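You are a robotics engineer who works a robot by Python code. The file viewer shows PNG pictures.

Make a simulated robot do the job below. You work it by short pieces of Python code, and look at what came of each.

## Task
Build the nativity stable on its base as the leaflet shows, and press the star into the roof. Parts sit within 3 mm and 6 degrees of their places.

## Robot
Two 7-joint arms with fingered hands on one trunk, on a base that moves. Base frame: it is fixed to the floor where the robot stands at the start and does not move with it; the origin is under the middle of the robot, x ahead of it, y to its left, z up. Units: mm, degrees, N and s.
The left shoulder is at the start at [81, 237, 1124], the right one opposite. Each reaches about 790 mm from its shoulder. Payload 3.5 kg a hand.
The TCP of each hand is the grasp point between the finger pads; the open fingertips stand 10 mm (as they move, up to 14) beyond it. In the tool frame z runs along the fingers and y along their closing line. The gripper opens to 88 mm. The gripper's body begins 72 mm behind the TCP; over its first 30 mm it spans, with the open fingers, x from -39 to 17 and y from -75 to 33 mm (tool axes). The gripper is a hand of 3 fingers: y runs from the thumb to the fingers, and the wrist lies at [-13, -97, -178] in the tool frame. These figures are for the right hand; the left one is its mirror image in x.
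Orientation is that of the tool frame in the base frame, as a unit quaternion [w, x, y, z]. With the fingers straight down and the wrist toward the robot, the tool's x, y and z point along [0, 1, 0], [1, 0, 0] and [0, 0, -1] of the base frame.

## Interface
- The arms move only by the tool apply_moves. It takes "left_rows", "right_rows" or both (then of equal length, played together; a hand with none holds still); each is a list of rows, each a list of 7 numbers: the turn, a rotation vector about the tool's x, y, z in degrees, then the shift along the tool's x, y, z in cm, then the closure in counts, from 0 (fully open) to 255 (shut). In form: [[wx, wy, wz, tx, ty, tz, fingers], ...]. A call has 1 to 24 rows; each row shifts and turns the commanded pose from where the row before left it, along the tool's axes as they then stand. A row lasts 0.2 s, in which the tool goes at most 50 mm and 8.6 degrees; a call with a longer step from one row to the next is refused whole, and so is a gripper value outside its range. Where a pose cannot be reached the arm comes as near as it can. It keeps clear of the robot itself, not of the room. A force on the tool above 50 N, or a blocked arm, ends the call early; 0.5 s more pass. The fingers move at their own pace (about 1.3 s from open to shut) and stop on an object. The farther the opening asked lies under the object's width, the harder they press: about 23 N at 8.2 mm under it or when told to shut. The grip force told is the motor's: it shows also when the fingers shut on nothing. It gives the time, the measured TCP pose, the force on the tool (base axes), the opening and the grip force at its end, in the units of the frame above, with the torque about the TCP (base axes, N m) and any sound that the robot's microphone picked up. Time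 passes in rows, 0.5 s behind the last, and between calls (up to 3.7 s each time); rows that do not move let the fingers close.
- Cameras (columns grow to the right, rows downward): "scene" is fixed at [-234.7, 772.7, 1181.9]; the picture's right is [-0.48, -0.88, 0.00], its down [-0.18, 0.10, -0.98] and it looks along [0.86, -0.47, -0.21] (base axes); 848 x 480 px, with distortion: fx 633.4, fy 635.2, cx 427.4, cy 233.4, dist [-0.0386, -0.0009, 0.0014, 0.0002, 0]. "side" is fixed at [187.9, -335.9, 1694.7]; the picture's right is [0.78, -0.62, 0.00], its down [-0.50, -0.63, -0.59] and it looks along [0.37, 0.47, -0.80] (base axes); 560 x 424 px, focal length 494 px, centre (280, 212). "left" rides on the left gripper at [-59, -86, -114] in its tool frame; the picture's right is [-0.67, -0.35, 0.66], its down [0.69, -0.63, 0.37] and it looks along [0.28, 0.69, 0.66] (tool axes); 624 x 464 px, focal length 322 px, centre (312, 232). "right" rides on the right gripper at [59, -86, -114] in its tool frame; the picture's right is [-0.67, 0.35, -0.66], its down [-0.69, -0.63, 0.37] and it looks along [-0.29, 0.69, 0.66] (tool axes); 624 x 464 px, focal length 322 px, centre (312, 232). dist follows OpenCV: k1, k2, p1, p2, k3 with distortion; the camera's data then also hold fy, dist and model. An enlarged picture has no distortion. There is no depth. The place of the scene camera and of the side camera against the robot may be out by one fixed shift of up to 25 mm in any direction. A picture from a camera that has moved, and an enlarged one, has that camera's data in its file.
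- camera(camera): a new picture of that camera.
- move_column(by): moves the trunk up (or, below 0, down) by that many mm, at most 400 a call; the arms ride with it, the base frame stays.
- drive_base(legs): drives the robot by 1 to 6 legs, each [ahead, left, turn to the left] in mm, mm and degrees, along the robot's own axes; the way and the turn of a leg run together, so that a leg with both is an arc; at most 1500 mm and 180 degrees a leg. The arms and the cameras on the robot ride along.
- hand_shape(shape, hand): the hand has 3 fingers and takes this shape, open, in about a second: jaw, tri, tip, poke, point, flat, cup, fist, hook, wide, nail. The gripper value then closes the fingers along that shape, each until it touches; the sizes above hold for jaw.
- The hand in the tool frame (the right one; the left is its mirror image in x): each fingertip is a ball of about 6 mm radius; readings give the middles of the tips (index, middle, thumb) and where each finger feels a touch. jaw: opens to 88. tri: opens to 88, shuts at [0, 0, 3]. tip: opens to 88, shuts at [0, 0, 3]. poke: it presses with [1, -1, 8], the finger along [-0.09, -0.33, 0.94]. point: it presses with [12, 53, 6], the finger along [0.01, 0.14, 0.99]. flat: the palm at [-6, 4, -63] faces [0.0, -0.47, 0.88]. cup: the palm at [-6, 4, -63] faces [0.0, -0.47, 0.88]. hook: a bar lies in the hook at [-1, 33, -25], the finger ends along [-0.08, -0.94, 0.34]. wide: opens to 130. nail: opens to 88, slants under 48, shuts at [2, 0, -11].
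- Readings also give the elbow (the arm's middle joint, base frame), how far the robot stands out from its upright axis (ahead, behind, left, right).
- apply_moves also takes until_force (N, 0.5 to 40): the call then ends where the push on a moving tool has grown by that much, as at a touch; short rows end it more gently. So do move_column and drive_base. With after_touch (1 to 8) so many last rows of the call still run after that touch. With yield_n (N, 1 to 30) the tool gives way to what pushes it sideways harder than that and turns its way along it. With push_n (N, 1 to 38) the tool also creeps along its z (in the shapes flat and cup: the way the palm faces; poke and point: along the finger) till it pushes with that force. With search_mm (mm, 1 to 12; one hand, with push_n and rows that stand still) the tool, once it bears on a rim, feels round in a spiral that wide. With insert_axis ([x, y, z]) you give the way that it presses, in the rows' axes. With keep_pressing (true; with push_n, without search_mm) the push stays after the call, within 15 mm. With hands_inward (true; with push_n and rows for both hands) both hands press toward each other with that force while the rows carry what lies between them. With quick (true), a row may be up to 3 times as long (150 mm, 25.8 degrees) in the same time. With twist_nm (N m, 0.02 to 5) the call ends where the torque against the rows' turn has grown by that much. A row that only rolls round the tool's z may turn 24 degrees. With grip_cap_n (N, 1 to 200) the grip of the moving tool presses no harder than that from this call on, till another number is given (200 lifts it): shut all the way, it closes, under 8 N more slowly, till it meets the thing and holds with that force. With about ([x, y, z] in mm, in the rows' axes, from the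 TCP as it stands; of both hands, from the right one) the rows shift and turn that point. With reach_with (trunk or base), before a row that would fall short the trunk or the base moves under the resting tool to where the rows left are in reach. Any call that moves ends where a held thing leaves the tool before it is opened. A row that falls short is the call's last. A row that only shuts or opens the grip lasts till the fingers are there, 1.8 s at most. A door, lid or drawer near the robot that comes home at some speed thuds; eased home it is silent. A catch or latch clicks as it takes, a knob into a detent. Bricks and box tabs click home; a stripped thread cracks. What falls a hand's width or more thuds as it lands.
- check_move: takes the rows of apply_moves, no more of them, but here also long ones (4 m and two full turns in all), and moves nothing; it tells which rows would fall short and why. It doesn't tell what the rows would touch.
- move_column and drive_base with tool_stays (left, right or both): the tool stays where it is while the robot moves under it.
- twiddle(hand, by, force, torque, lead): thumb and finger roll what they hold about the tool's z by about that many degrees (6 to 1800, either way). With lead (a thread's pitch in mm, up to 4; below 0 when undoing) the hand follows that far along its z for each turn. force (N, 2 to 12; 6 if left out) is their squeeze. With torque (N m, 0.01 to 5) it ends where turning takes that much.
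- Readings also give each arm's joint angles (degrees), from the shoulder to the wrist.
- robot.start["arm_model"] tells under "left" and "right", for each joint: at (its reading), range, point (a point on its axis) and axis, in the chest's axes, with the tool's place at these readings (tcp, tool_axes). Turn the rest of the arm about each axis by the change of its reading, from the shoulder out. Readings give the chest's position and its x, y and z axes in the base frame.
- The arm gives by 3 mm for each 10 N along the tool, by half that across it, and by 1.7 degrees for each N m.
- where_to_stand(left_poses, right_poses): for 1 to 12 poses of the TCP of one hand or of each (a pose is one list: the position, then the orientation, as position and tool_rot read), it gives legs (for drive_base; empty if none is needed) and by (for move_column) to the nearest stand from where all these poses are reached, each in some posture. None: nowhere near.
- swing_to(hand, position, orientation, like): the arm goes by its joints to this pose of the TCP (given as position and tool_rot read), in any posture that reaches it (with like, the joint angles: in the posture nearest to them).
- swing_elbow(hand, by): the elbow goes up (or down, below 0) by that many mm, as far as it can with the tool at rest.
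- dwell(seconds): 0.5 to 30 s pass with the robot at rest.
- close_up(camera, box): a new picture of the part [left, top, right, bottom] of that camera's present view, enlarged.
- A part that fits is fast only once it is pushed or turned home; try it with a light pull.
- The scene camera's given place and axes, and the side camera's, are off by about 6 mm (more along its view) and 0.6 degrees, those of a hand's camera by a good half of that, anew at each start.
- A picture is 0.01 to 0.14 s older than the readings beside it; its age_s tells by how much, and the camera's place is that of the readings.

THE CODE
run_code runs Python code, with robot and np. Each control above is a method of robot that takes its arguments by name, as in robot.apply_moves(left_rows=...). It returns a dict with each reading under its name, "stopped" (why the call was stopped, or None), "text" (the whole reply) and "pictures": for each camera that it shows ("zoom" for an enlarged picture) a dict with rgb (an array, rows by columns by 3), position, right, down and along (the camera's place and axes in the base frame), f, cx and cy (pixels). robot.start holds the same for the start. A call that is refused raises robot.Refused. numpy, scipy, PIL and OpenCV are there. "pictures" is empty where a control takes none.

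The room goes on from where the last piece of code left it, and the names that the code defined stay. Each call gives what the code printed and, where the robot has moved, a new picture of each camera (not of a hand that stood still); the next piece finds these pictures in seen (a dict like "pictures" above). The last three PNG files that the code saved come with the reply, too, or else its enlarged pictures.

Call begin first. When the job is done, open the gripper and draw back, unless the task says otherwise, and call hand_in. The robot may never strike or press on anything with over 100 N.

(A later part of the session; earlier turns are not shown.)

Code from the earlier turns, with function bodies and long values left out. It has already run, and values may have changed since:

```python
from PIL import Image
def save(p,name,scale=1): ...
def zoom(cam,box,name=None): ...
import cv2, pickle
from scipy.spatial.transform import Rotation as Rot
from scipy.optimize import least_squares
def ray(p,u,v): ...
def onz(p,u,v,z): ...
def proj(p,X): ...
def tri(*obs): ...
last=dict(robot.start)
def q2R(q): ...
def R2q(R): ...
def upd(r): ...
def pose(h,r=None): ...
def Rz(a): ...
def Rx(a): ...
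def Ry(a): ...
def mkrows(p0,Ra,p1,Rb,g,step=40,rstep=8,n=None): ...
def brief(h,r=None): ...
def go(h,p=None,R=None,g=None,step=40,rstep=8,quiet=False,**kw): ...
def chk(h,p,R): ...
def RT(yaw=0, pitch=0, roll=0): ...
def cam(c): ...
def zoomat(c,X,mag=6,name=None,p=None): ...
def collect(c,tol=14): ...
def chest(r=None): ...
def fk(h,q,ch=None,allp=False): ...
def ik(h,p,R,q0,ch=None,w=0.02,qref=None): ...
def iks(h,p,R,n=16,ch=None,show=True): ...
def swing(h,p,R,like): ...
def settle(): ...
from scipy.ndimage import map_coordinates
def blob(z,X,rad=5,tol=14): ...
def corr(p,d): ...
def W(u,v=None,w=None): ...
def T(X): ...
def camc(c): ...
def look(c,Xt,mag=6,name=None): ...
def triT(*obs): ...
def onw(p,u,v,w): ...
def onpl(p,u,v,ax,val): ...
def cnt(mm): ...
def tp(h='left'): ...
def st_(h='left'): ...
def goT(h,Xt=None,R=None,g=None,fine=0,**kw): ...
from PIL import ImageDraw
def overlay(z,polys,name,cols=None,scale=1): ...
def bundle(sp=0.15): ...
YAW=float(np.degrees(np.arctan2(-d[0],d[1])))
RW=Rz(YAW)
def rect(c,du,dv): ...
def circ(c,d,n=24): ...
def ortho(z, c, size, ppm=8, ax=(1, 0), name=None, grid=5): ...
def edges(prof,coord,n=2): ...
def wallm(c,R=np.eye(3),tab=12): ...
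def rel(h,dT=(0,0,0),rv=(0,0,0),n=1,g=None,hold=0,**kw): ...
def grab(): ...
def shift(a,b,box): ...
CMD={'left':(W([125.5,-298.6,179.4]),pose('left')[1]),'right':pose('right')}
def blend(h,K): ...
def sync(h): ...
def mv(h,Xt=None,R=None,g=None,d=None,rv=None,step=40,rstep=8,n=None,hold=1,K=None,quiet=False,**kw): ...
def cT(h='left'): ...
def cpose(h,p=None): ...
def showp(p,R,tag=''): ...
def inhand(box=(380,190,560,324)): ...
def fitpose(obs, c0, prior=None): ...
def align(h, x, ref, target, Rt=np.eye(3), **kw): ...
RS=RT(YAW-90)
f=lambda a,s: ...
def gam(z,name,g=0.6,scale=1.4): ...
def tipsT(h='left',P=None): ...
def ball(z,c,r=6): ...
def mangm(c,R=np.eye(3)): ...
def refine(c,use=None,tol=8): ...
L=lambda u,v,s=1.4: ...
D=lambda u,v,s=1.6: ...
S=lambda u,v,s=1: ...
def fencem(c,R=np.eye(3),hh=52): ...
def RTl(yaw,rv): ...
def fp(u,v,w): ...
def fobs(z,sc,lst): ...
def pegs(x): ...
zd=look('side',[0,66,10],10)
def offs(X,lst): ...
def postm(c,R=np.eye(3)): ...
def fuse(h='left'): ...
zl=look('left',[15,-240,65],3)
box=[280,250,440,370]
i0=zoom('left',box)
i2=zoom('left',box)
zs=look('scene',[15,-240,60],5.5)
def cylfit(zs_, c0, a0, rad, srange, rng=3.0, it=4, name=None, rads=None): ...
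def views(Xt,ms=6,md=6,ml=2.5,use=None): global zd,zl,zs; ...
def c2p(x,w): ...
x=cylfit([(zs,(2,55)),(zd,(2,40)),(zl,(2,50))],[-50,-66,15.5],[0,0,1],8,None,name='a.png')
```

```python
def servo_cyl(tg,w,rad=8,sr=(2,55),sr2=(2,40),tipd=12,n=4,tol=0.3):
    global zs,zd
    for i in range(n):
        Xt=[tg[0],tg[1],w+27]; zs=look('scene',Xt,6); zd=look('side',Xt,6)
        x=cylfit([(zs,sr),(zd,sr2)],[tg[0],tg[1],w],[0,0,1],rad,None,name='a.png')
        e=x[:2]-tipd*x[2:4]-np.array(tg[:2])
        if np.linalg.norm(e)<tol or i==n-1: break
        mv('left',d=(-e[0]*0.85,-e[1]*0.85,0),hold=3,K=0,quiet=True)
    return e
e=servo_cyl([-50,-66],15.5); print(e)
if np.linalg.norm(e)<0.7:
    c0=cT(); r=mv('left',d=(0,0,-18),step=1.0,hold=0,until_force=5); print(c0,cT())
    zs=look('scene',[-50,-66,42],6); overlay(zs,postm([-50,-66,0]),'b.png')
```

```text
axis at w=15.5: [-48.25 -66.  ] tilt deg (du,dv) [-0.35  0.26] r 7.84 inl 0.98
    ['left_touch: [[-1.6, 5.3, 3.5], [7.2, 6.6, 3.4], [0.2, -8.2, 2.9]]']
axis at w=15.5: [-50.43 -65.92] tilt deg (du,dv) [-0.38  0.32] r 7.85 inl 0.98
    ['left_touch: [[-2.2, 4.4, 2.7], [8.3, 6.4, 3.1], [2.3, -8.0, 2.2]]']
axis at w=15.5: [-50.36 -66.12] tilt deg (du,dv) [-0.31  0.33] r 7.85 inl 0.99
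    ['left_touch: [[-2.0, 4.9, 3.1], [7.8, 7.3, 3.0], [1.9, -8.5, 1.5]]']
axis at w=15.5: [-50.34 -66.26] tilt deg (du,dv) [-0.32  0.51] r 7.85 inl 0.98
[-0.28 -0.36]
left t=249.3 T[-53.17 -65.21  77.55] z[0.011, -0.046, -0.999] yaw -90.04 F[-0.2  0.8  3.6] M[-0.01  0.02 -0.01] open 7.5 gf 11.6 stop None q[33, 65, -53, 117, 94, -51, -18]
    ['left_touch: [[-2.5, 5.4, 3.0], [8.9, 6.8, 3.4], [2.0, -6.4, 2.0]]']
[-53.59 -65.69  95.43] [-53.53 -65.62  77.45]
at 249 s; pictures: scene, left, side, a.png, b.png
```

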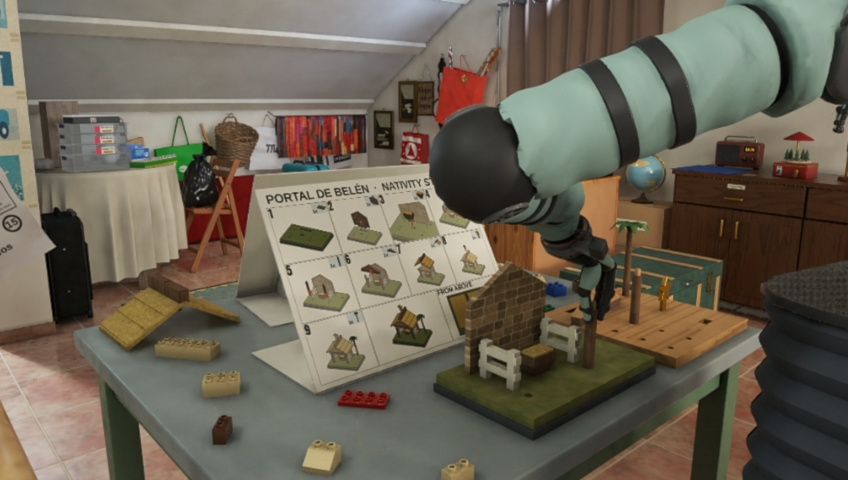

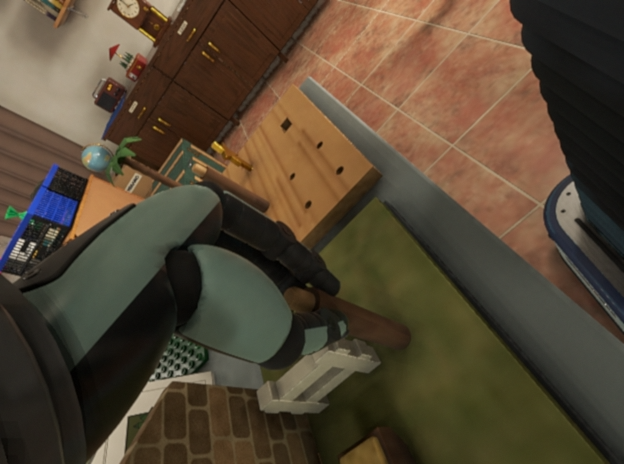

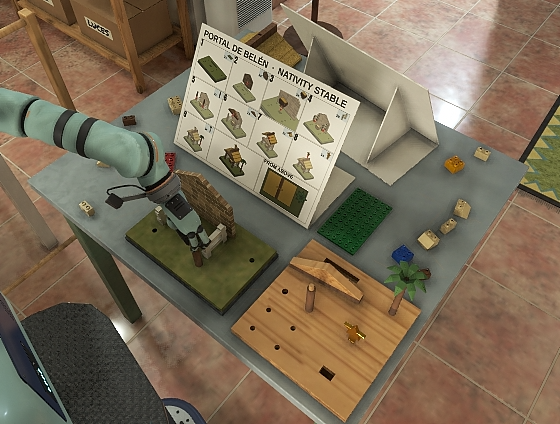

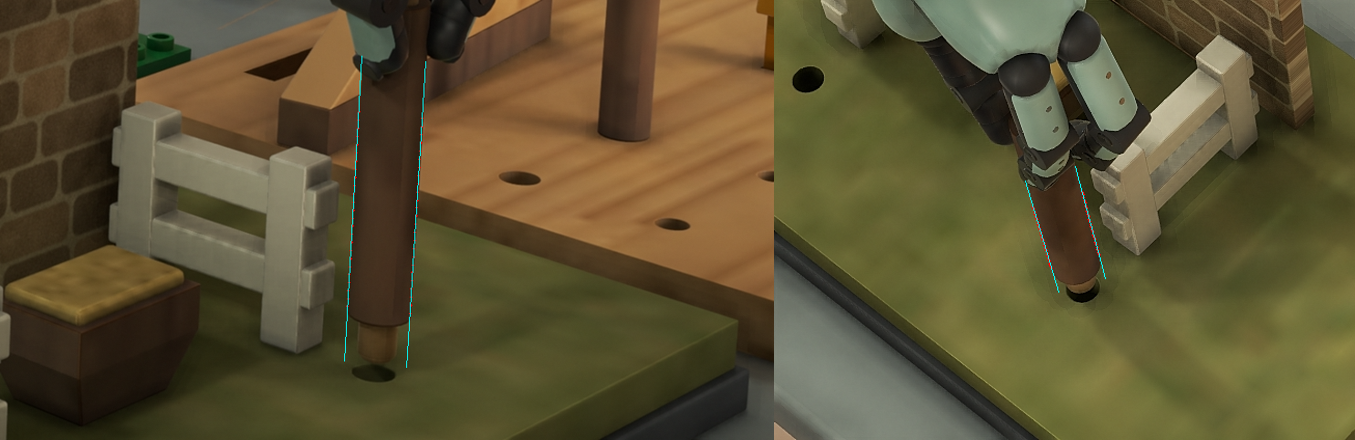

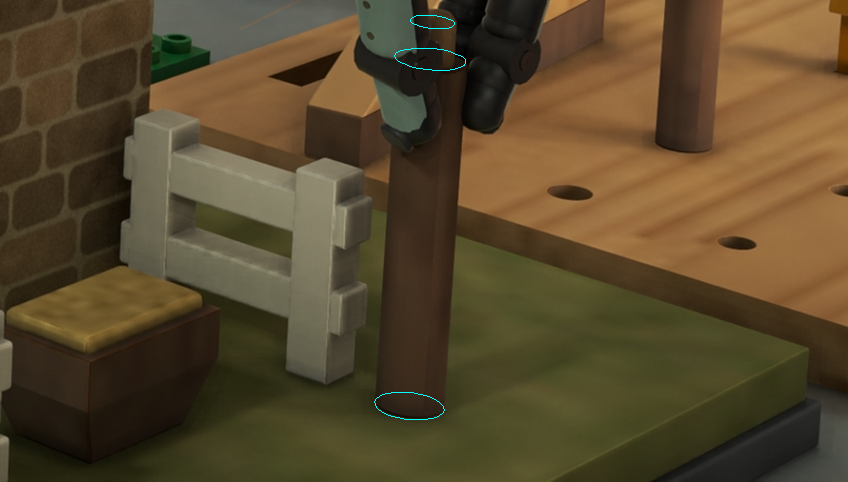

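```python
r=mv('left',d=(0,0,1),K=0,quiet=True)
r=mv('left',g=cnt(38),hold=2,K=0)
r=mv('left',d=(0,0,45),step=8,hold=0,quiet=True)
r=mv('left',[-50,-80,175],RS,step=25,quiet=True)
zs=look('scene',[-50,-66,48],6); zd=look('side',[-50,-66,48],6); x=cylfit([(zs,(2,80)),(zd,(2,60))],[-50,-66,0],[0,0,1],8,None,name='c.png')
r=mv('left',[14,-299,170],RS,quiet=True)
r=mv('left',[14,-299,125],RS,step=15,hold=2); fuse(); showp(*CMD['left'])
r=mv('left',[14.3,-299.6,100],RS,step=10,K=0,quiet=True)
r=mv('left',[14.3,-299.6,72],RS,step=5,until_force=3,K=0)
r=mv('left',g=cnt(24),hold=1,K=0); showp(*cpose('left'),'cam'); print(tipsT())
zl=look('left',[15,-300,65],3); gam(zl,'a.png',0.7)
```

```text
['left_touch: [[-1.9, 4.1, 2.7], [9.3, 7.0, 3.6], [1.9, -6.6, 1.5]]']
left t=251.8 T[-53.14 -65.11  77.25] z[0.011, -0.046, -0.999] yaw -90.04 F[0.1 0.2 0.8] M[-0.02  0.    0.01] open 36.9 gf 0.0 stop None q[33, 65, -53, 117, 94, -51, -18]
axis at w=0.0: [-49.63 -66.27] tilt deg (du,dv) [ 0.17 -0.18] r 7.87 inl 0.99
left t=257.7 T[  13.76 -299.77  125.55] z[0.0, 0.0, -1.0] yaw -89.93 F[-0.2  0.2 -0.4] M[ 0.02 -0.02 -0.02] open 36.9 gf 0.0 stop None q[64, 27, -62, 83, 93, -64, 0]
 [  13.26 -300.85  124.56] [0.0, 0.0, -1.0] yaw -89.99
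left t=260.5 T[  16.33 -297.07   73.25] z[-0.002, 0.0, -1.0] yaw -89.93 F[ 0.1  0.2 -0.2] M[ 0.02 -0.    0.01] open 36.9 gf 0.1 stop None q[60, 24, -64, 77, 90, -59, -7]
left t=261.8 T[  16.33 -297.07   73.45] z[0.0, 0.0, -1.0] yaw -89.93 F[-0.   0.3 -0.9] M[0.   0.01 0.  ] open 24.1 gf 0.1 stop None q[60, 24, -64, 77, 90, -59, -7]
cam [  15.18 -300.16   73.09] [-0.0013, 0.001, -1.0] yaw -89.93
[array([   9.9, -317.6,   69.4]), array([  23. , -317.2,   68.6]), array([  14.2, -281.3,   68.5])]
at 262 s; pictures: scene, left, side, c.png, a.png
```

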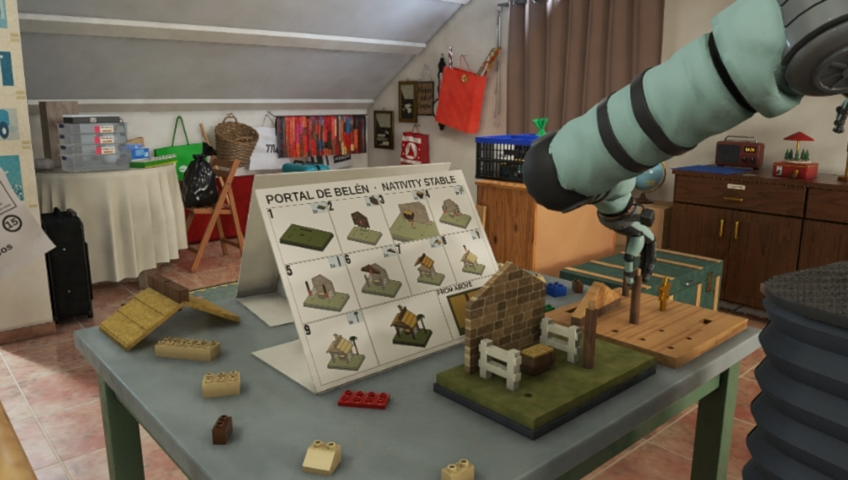

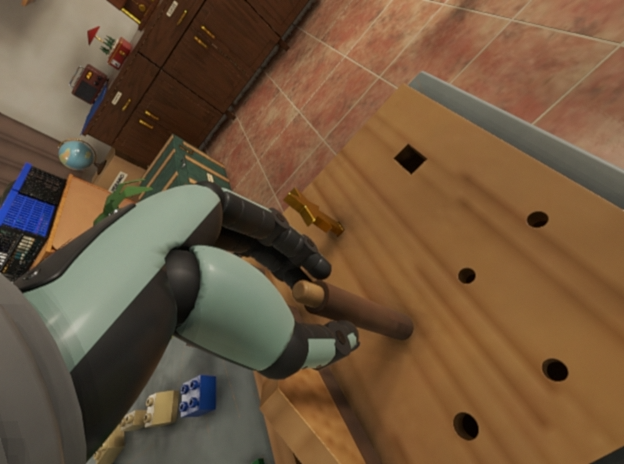

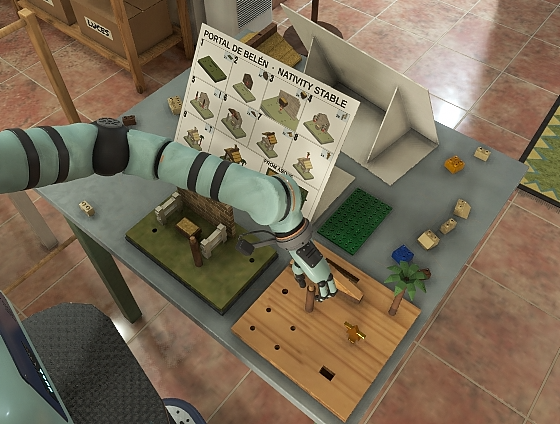

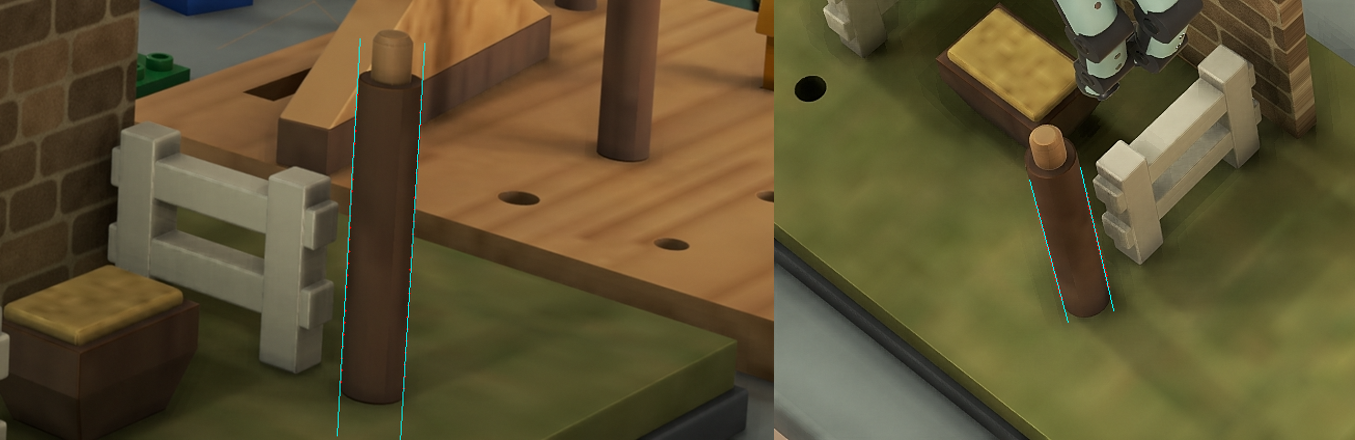

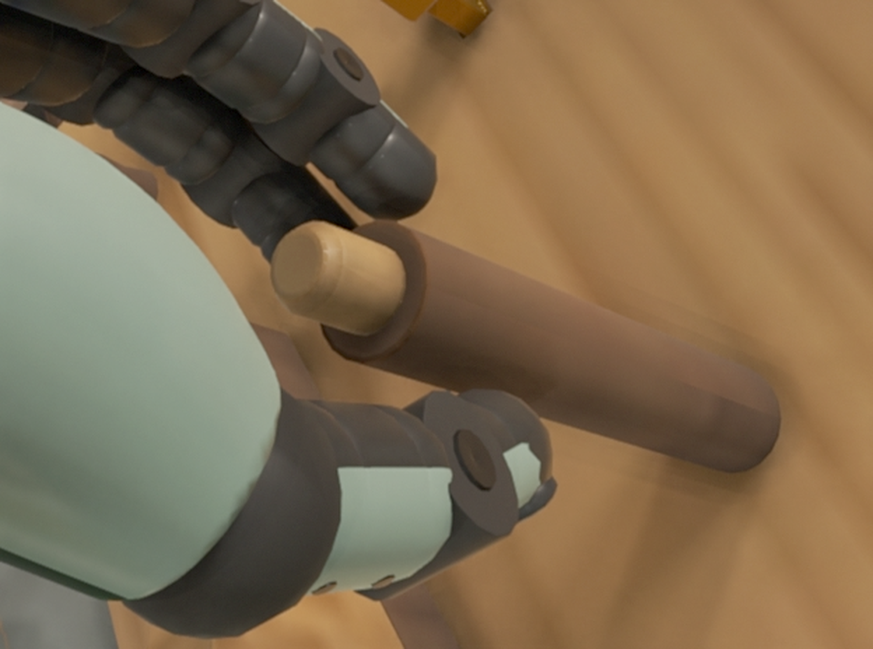

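```python
r=mv('left',g=255,hold=6,K=0,grip_cap_n=12)
r=mv('left',d=(0,0,5),step=1.5,hold=1,K=0,quiet=True)
r=mv('left',d=(0,0,25),step=4,hold=2,K=0); print(last['left_mean force'])
if last['left_opening']>4 and abs(last['left_mean force'][2])<1.5:
    r=mv('left',[14,-299,215],step=20,hold=0,quiet=True)
    r=mv('left',[-40,-200,215],step=20,hold=0,quiet=True)
    r=mv('left',[-45,66,215],step=25,hold=0)
    r=mv('left',[-52,66,150],RS,step=12,hold=0)
    r=mv('left',[-52,66,104],RS,step=12,hold=2)
    views([-50,66,50])
    x=cylfit([(zs,(2,55)),(zd,(2,40)),(zl,(2,50))],[-50,68,24],[0,0,1],8,None,name='a.png')
```

```text
left t=263.8 T[  16.33 -297.07   73.45] z[0.0, 0.0, -1.0] yaw -89.93 F[0.6 0.4 0.3] M[ 0.01 -0.   -0.01] open 9.2 gf 8.3 stop None q[60, 24, -64, 77, 90, -59, -7]
    ['left_touch: [[-4.1, 8.6, 4.1], [5.3, 6.5, 3.5], [-1.2, -6.2, 2.6]]']
    ['left_touch: [[-3.6, 9.2, 3.1], [6.5, 6.5, 3.5], [-1.6, -6.4, 2.1]]']
left t=266.9 T[  16.03 -297.93  101.75] z[0.0, 0.0, -1.0] yaw -89.93 F[ 0.6 -0.2 -0.3] M[-0.02 -0.01  0.  ] open 9.2 gf 8.9 stop None q[62, 26, -63, 80, 92, -62, -3]
    ['left_touch: [[-3.7, 9.1, 3.0], [5.6, 5.5, 3.2], [-0.6, -6.6, 1.4]]']
[-0.07, 0.53, -0.29]
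    ['left_touch: [[-3.6, 8.5, 3.2], [6.5, 5.8, 2.6], [-0.7, -6.1, 2.9]]']
    ['left_touch: [[-5.3, 9.7, 3.3], [6.4, 5.6, 2.6], [-0.1, -6.1, 3.0]]']
left t=274.1 T[-45.01  66.29 214.35] z[0.0, 0.0, -1.0] yaw -89.93 F[-0.3  0.6  0.5] M[ 0.02 -0.03  0.05] open 6.8 gf 12.3 stop None q[27, 98, -36, 122, 138, -58, -41]
    ['left_touch: [[-3.6, 10.1, 2.8], [6.1, 6.1, 3.1], [-1.6, -4.9, 2.8]]']
left t=275.7 T[-51.74  64.65 148.85] z[-0.002, -0.002, -1.0] yaw -89.93 F[ 0.2 -0.1  0.7] M[0. 0. 0.] open 6.8 gf 11.7 stop None q[22, 91, -40, 120, 127, -53, -44]
    ['left_touch: [[-3.8, 9.8, 3.4], [7.1, 5.9, 2.0], [-1.2, -4.7, 3.3]]']
left t=277.2 T[-52.63  66.6  102.35] z[0.0, 0.0, -1.0] yaw -89.93 F[-0.2  1.2 -0.1] M[ 0.03 -0.02 -0.03] open 7.5 gf 11.9 stop None q[20, 85, -42, 116, 121, -51, -46]
    ['left_touch: [[-4.0, 10.1, 2.8], [6.6, 6.0, 2.8], [-1.7, -5.2, 3.3]]']
refine left [] [0. 0. 0. 0. 0. 0.] res []
axis at w=24.0: [-51.19  71.19] tilt deg (du,dv) [-0.16 -2.44] r 7.87 inl 0.61
at 277 s; pictures: scene, left, side, a.png
```

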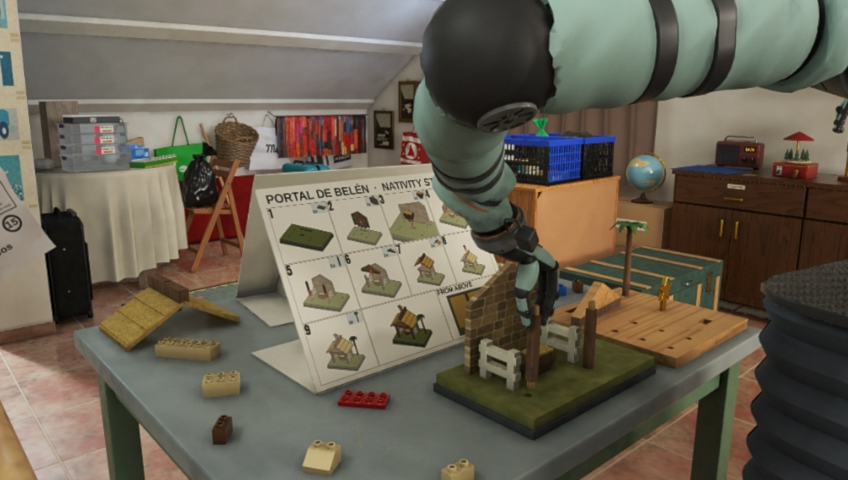

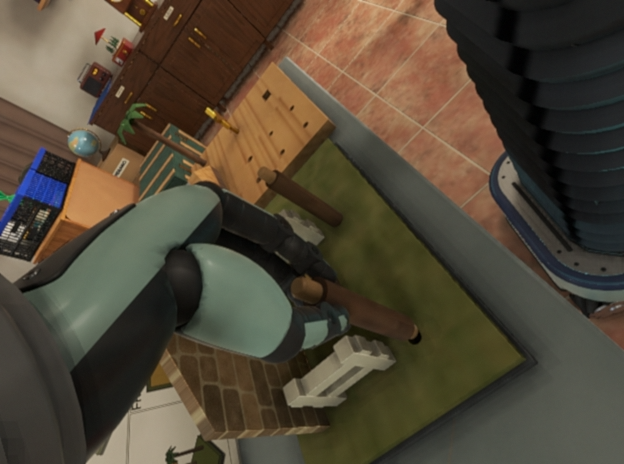

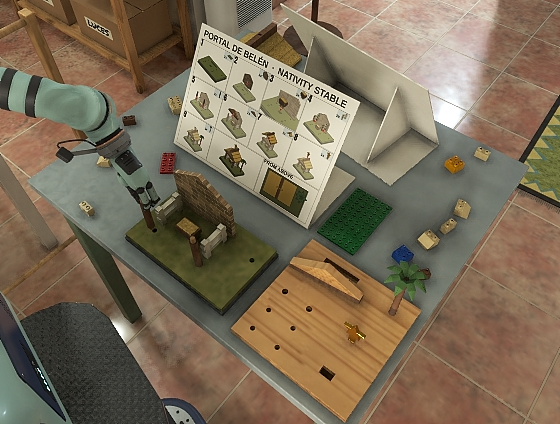

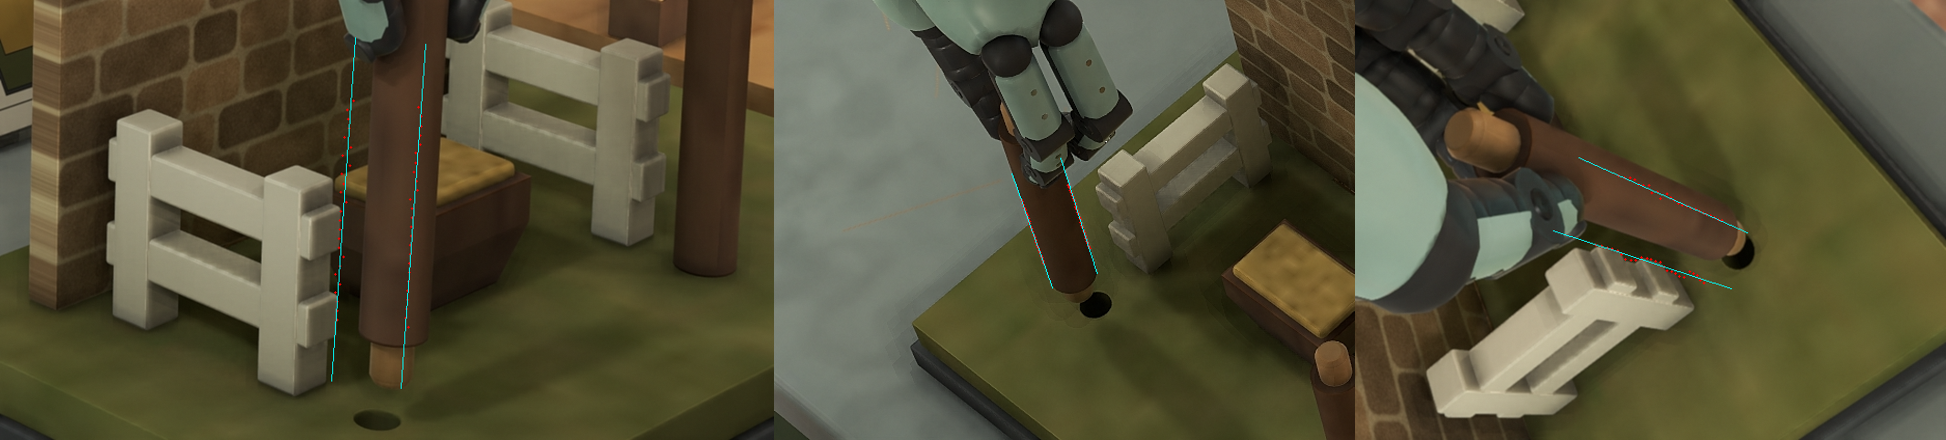

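```python
x=cylfit([(zs,(2,55)),(zd,(2,40)),(zl,(2,50))],[-55,66.5,24],[0,0,1],8,None,name='a.png',rng=2.5)
```

```text
axis at w=24.0: [-53.75  66.4 ] tilt deg (du,dv) [ 0.26 -1.8 ] r 7.86 inl 0.79
at 277 s; pictures: a.png
```

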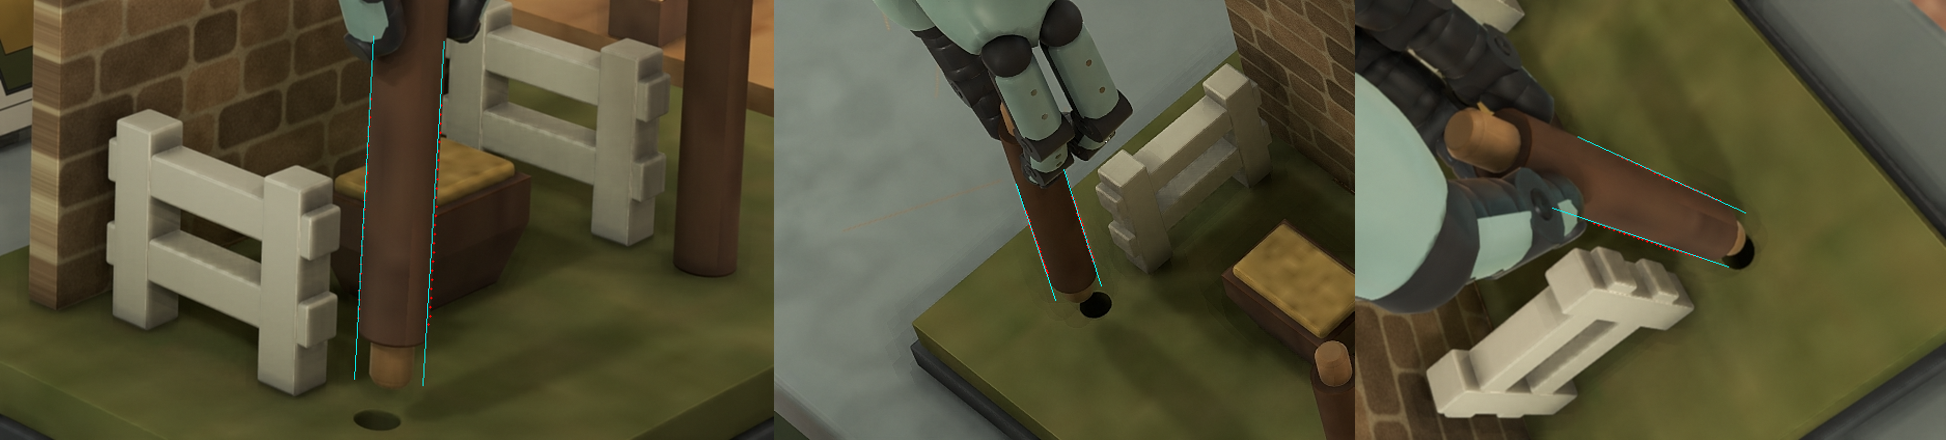

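```python
x=cylfit([(zs,(2,55)),(zd,(2,40))],[-54,66.2,24],[0,-0.02,1],8,None,rng=1.5)
r=align('left',c2p(x,24),(0,0,-12),(-50,66,3.5),step=2,hold=3,K=0)
e=servo_cyl([-50,66],15.0); print(e)
if np.linalg.norm(e)<0.7:
    c0=cT(); r=mv('left',d=(0,0,-18),step=1.0,hold=0,until_force=5); print(c0,cT())
    zs=look('scene',[-50,66,42],6); overlay(zs,postm([-50,66,0]),'b.png')
```

```text
axis at w=24.0: [-53.89  66.16] tilt deg (du,dv) [ 0.27 -1.69] r 7.93 inl 0.99
left t=278.9 T[-47.65  69.97  94.55] z[0.003, -0.03, -1.0] yaw -90.04 F[ 0.2 -0.1 -0.3] M[ 0.02 -0.    0.  ] open 7.5 gf 12.2 stop None q[18, 84, -42, 114, 123, -51, -51]
    ['left_touch: [[-4.0, 10.0, 3.3], [6.3, 6.5, 2.9], [-1.2, -5.0, 3.9]]']
axis at w=15.0: [-49.3   66.78] tilt deg (du,dv) [ 0.15 -0.41] r 7.93 inl 0.87
    ['left_touch: [[-4.1, 10.4, 2.8], [5.7, 5.5, 3.0], [-1.6, -5.3, 3.5]]']
axis at w=15.0: [-49.7   66.32] tilt deg (du,dv) [-0.17 -0.03] r 7.94 inl 0.96
    ['left_touch: [[-3.8, 9.7, 2.8], [6.2, 6.1, 3.4], [-1.1, -5.2, 2.6]]']
axis at w=15.0: [-50.54  65.83] tilt deg (du,dv) [-0.12 -0.13] r 7.94 inl 0.93
    ['left_touch: [[-3.9, 11.1, 3.4], [6.7, 6.3, 2.9], [-1.5, -5.2, 3.0]]']
axis at w=15.0: [-49.52  65.59] tilt deg (du,dv) [-0.31 -0.08] r 7.88 inl 0.84
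[ 0.55 -0.39]
left t=286.0 T[-47.62  66.99  78.85] z[0.005, -0.031, -1.0] yaw -90.04 F[0.  0.1 2. ] M[-0.03 -0.02 -0.05] open 7.6 gf 11.9 stop stopped in row 18 (left hand): the force on the tool changed by as much as was asked; the commanded pose now lies on the row's line, as far along as the tool got q[18, 82, -42, 112, 122, -50, -51]
    ['left_touch: [[-4.2, 10.0, 3.0], [5.8, 5.5, 4.7], [0.0, -5.8, 2.4]]']
[-49.    67.4   95.23] [-47.62  66.99  78.85]
at 286 s; pictures: scene, left, side, a.png, b.png
```

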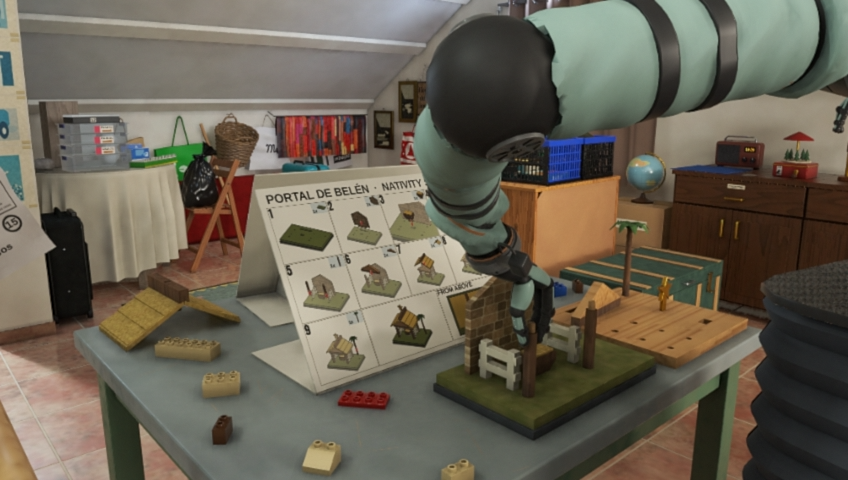

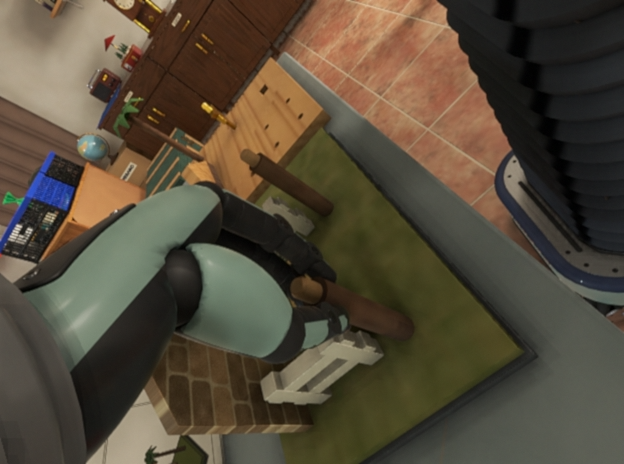

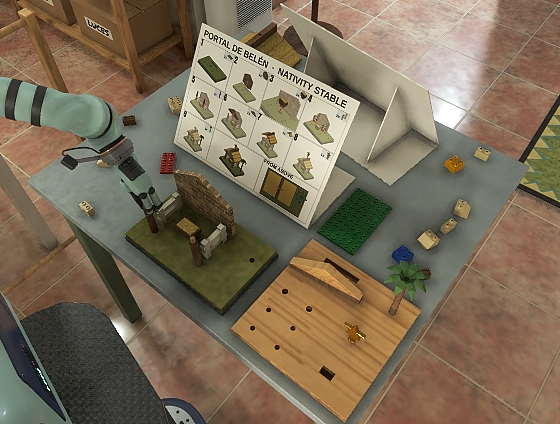

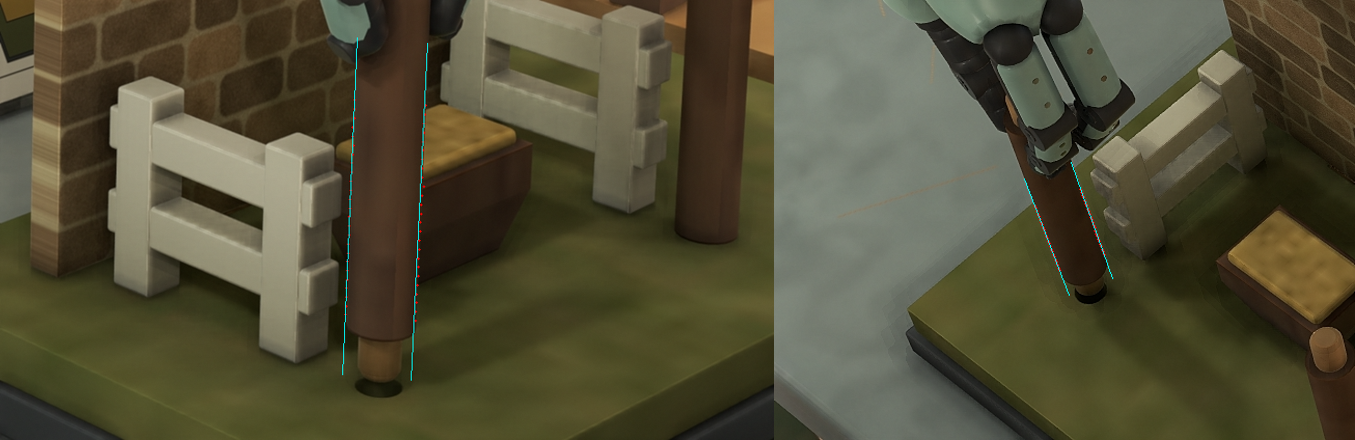

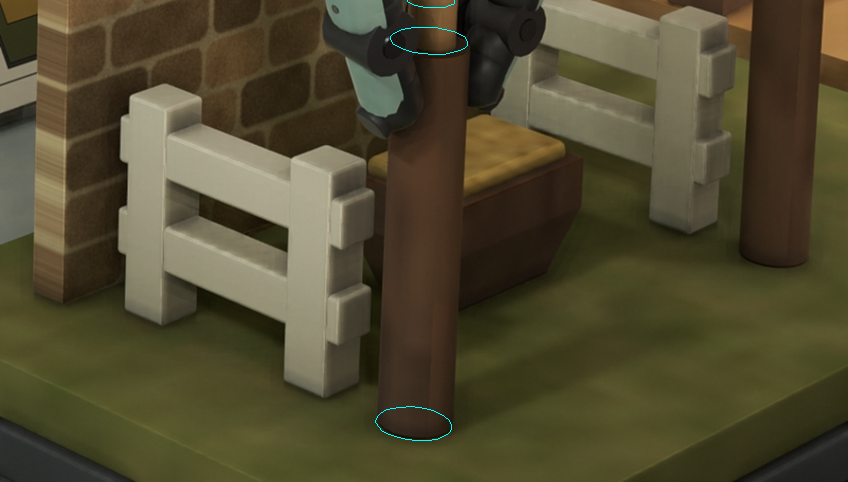

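```python
r=mv('left',g=cnt(40),hold=2,K=0)
r=mv('left',d=(0,0,45),step=8,hold=0,quiet=True)
r=mv('left',[-40,40,200],RS,step=25,quiet=True)
r=mv('left',[20,-100,250],RT(YAW-40))
for v in(66,-66):
    zs=look('scene',[-50,v,48],6); zd=look('side',[-50,v,48],6); x=cylfit([(zs,(2,80)),(zd,(2,60))],[-50,v,0],[0,0,1],8,None,rng=2)
zs=look('scene',[85,-290,20],6,'a.png'); zd=look('side',[85,-290,20],5.5); save(zd,'b.png',1.6)
```

```text
left t=287.9 T[-47.82  67.44  78.95] z[0.003, -0.028, -1.0] yaw -90.04 F[ 0.6 -0.1 -0.5] M[0.   0.02 0.02] open 38.6 gf 0.0 stop None q[18, 81, -42, 112, 122, -50, -51]
left t=292.9 T[  18.54 -100.61  250.65] z[0.002, -0.006, -1.0] yaw -40.07 F[ 0.6 -0.5 -0.4] M[-0.02  0.    0.  ] open 38.6 gf 0.2 stop None q[62, 67, -53, 127, 82, -81, 71]
axis at w=0.0: [-49.73  65.79] tilt deg (du,dv) [ 0.08 -0.09] r 7.92 inl 0.96
axis at w=0.0: [-49.61 -66.27] tilt deg (du,dv) [ 0.12 -0.13] r 7.87 inl 0.98
at 293 s; pictures: scene, left, side, a.png, b.png
```

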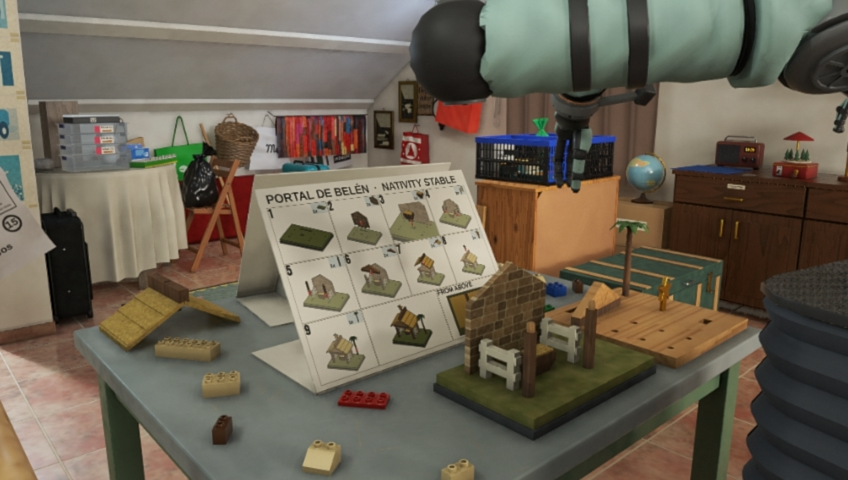

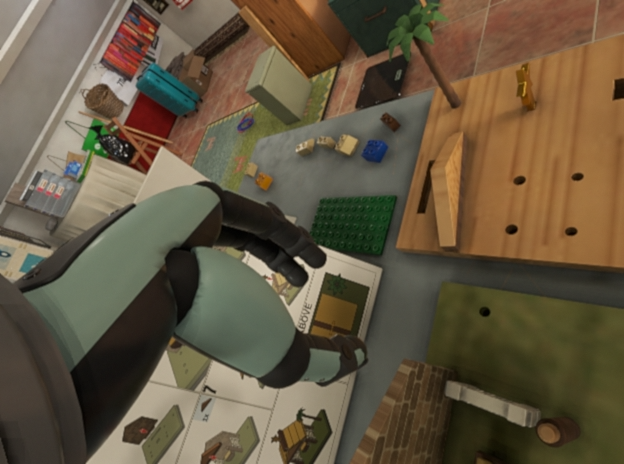

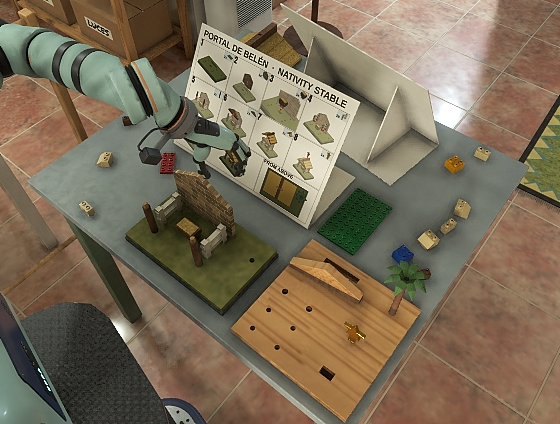

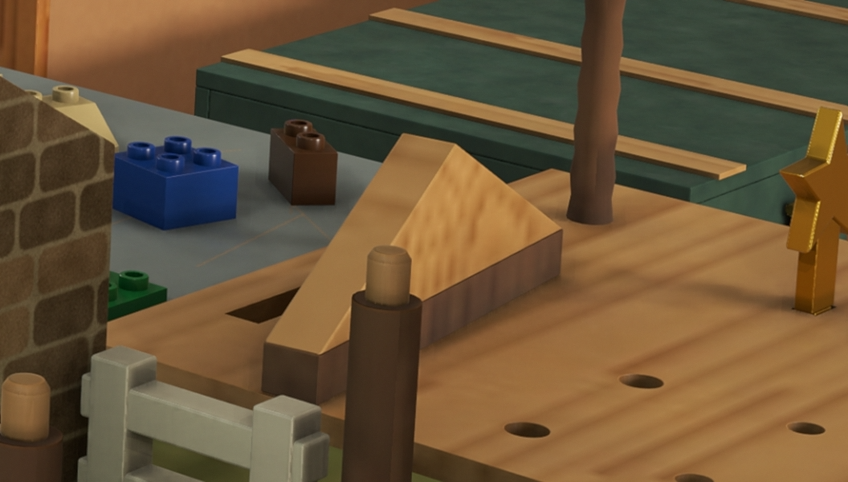

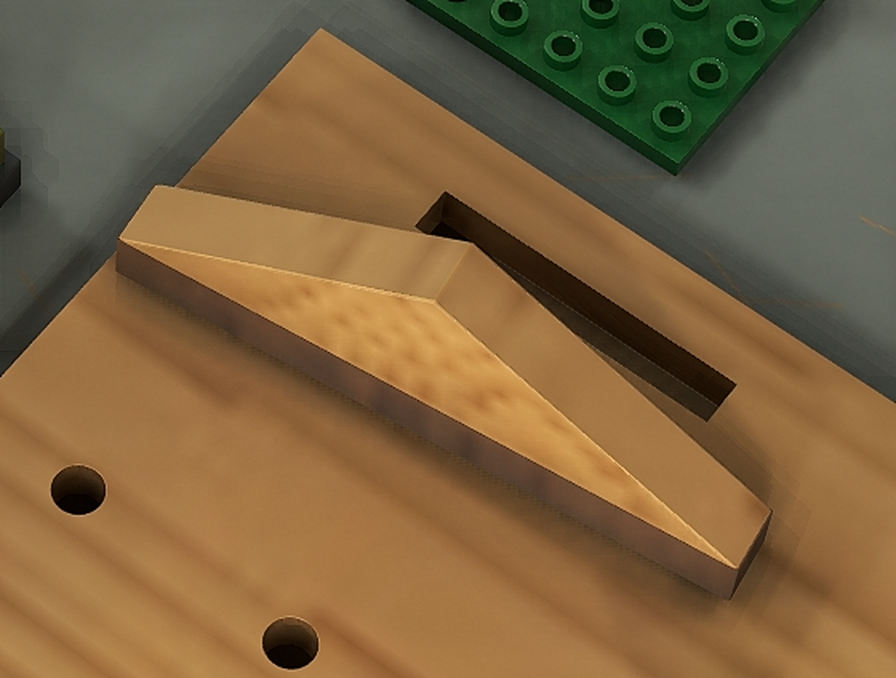

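```python
g={}
for k,a,b in [('Lf',(321,354),(119,238)),('Lb',(266,342),(157,185)),('Af',(455,146),(437,302)),('Ab',(404,134),(473,243)),('Rf',(563,230),(737,569)),('Rbot',(560,275),(730,600))]:
    g[k],e=triT(S(*a),D(*b)); print(k,g[k],e)
print(np.linalg.norm(g['Lf']-g['Rf']),np.linalg.norm(g['Lf']-g['Lb']),np.linalg.norm(g['Af']-g['Ab']))
def gp(f,v,top): return (9.*f,80.*v,{0:0,1:15.,2:60.5}[top])
x=fitpose([(zs,gp(-1,1,1),(321,354),1),(zs,gp(1,1,1),(266,342),1),(zs,gp(1,1,0),(262,391),1),(zs,gp(-1,0,2),(455,146),1),(zs,gp(1,0,2),(404,134),1),(zs,gp(-1,-1,1),(563,230),1),(zs,gp(-1,-1,0),(560,275),1),
 (zd,gp(-1,1,1),(119,238),1.6),(zd,gp(1,1,1),(157,185),1.6),(zd,gp(-1,1,0),(117,271),1.6),(zd,gp(-1,0,2),(437,302),1.6),(zd,gp(1,0,2),(473,243),1.6),(zd,gp(-1,-1,1),(737,569),1.6),(zd,gp(1,-1,1),(772,512),1.6),(zd,gp(-1,-1,0),(730,600),1.6)],[82,-290,-8])
xg=x
for Xt in([82,-290,35],[-50,0,130],[-50,0,160]):
    for R in (RT(YAW),):
        print(Xt); iks('left',W(Xt),R,n=8)
```

```text
Lf [  65.11 -212.04    7.36] [0.2, 0.2]
Lb [  82.2  -209.91    6.87] [0.1, 0.1]
Af [  75.47 -290.98   51.05] [0.0, 0.0]
Ab [  91.87 -288.78   51.71] [0.2, 0.2]
Rf [  84.53 -369.55    6.68] [0.3, 0.3]
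Rbot [  84.66 -369.96   -8.29] [0.2, 0.2]
158.70728859016572 17.22548983075099 16.56205729025103
pose [  83.52 -289.71   -8.41    0.24   -0.04    7.17] res [-0.1  0.6 -0.7 -0.  -0.4  0.2  0.9 -0.8 -0.6 -0.6  0.   0.1 -0.1  0.3 -0.7  0.4 -0.3 -0.5 -0.6  0.3 -0.3  0.1  0.4 -0.4  0.6  0.9  0.8 -0.5  0.1  0.6]
[82, -290, 35]
   [ 70.  11. -84.  62.  57. -82. 118.] mg 34 elbow [ 318.  208. 1120.]
   [ 59.   8. -64.  62.  42. -89. 108.] mg 31 elbow [ 290.  207. 1070.]
   [  90.    7. -118.   62. -137.   62.  -85.] mg 27 elbow [ 336.  164. 1200.]
   [ 51.   2. -49.  62.  30. -91.  98.] mg 25 elbow [ 264.  193. 1040.]
[-50, 0, 130]
   [ -1.  -3.  -3. 139. 126. 122. 146.] mg 5 elbow [ 30. 222. 931.]
   [   3.   26.  -15.  140.   47. -126.   83.] mg 4 elbow [ 54. 363. 958.]
   [  11.   46.  -27.  140.   55. -121.  103.] mg 4 elbow [  92.  444. 1019.]
[-50, 0, 160]
   [  4.  -2.  -2. 142. 118. 135. 138.] mg 2 elbow [ 57. 228. 932.]
   [   8.   30.  -15.  143.   60. -137.   95.] mg 1 elbow [ 84. 382. 972.]
   [  18.   53.  -30.  143.   66. -125.  113.] mg 1 elbow [ 123.  465. 1054.]
at 293 s; pictures: none, as the robot has not moved
```

```python
r=upd(robot.move_column(by=70)); settle(); sync('left'); sync('right'); st_(); print(last['chest position'])
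for Xt in([83,-290,36],[-50,0,130],[-50,0,160]):
    print(Xt); iks('left',W(Xt),RT(YAW+(7 if Xt[1]<-100 else 0)),n=6)
RG=RT(YAW+7.2)
r=mv('left',[83.5,-289.7,150],RG,g=cnt(42)); 
r=mv('left',[83.5,-289.7,85],RG,step=15,hold=2); fuse(); showp(*CMD['left'])
def gablem(x,L=79.6,t=8.6,hb=15,ha=59.7):
    R=Rot.from_rotvec(np.radians(x[3:])).as_matrix()
    return [np.array([[du,L,0],[du,L,hb],[du,0,ha],[du,-L,hb],[du,-L,0],[du,L,0]])@R.T+x[:3] for du in(-t,t)]
zl=look('left',[83,-290,20],1.8); overlay(zl,gablem(np.array([83.5,-289.7,-8,0,0,7.17])),'a.png',scale=1.4)
```

```text
left t=294.8 T[  19.07 -100.53  319.65] z[-0.003, 0.003, -1.0] yaw -39.97 F[-0.8 -0.3  0.5] M[-0.01  0.    0.02] open 38.6 gf 0.1 stop None q[64, 67, -59, 124, 82, -77, 70]
[-23.1, 0.3, 1305.2]
[83, -290, 36]
   [ 60.  -6. -73.  29.  40. -68. 108.] mg 17 elbow [ 262.  136. 1149.]
   [  72.   -7. -115.   29. -135.   58.  -95.] mg 16 elbow [ 278.  122. 1183.]
[-50, 0, 130]
   [  -3.   27.  -21.  128.   31. -103.   75.] mg 16 elbow [  18.  368. 1031.]
   [  11.   51.  -42.  129.   39. -100.  103.] mg 15 elbow [  86.  459. 1108.]
   [-10.  -6.  -3. 128. 138.  97. 158.] mg 14 elbow [ -13.  206. 1006.]
[-50, 0, 160]
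   [ -7.  -5.  -3. 132. 134. 107. 154.] mg 12 elbow [   1.  212. 1005.]
   [  -2.   26.  -19.  132.   37. -111.   77.] mg 12 elbow [  28.  364. 1030.]
   [  10.   48.  -35.  133.   45. -108.  100.] mg 11 elbow [  81.  451. 1098.]
left t=296.9 T[  83.55 -288.46  151.15] z[0.001, 0.001, -1.0] yaw 7.05 F[-0.2 -0.5  0. ] M[ 0.01  0.03 -0.01] open 41.1 gf 0.2 stop None q[67, 10, -72, 64, 58, -96, 121]
left t=299.0 T[  83.56 -290.21   84.85] z[0.001, 0.001, -1.0] yaw 7.05 F[-0.1  0.  -1. ] M[ 0.02 -0.02  0.  ] open 41.1 gf 0.1 stop None q[64, 4, -76, 50, 50, -83, 117]
 [  84.07 -289.91   85.03] [0.0002, 0.0002, -1.0] yaw 7.18
at 299 s; pictures: scene, right, left, side, a.png
```

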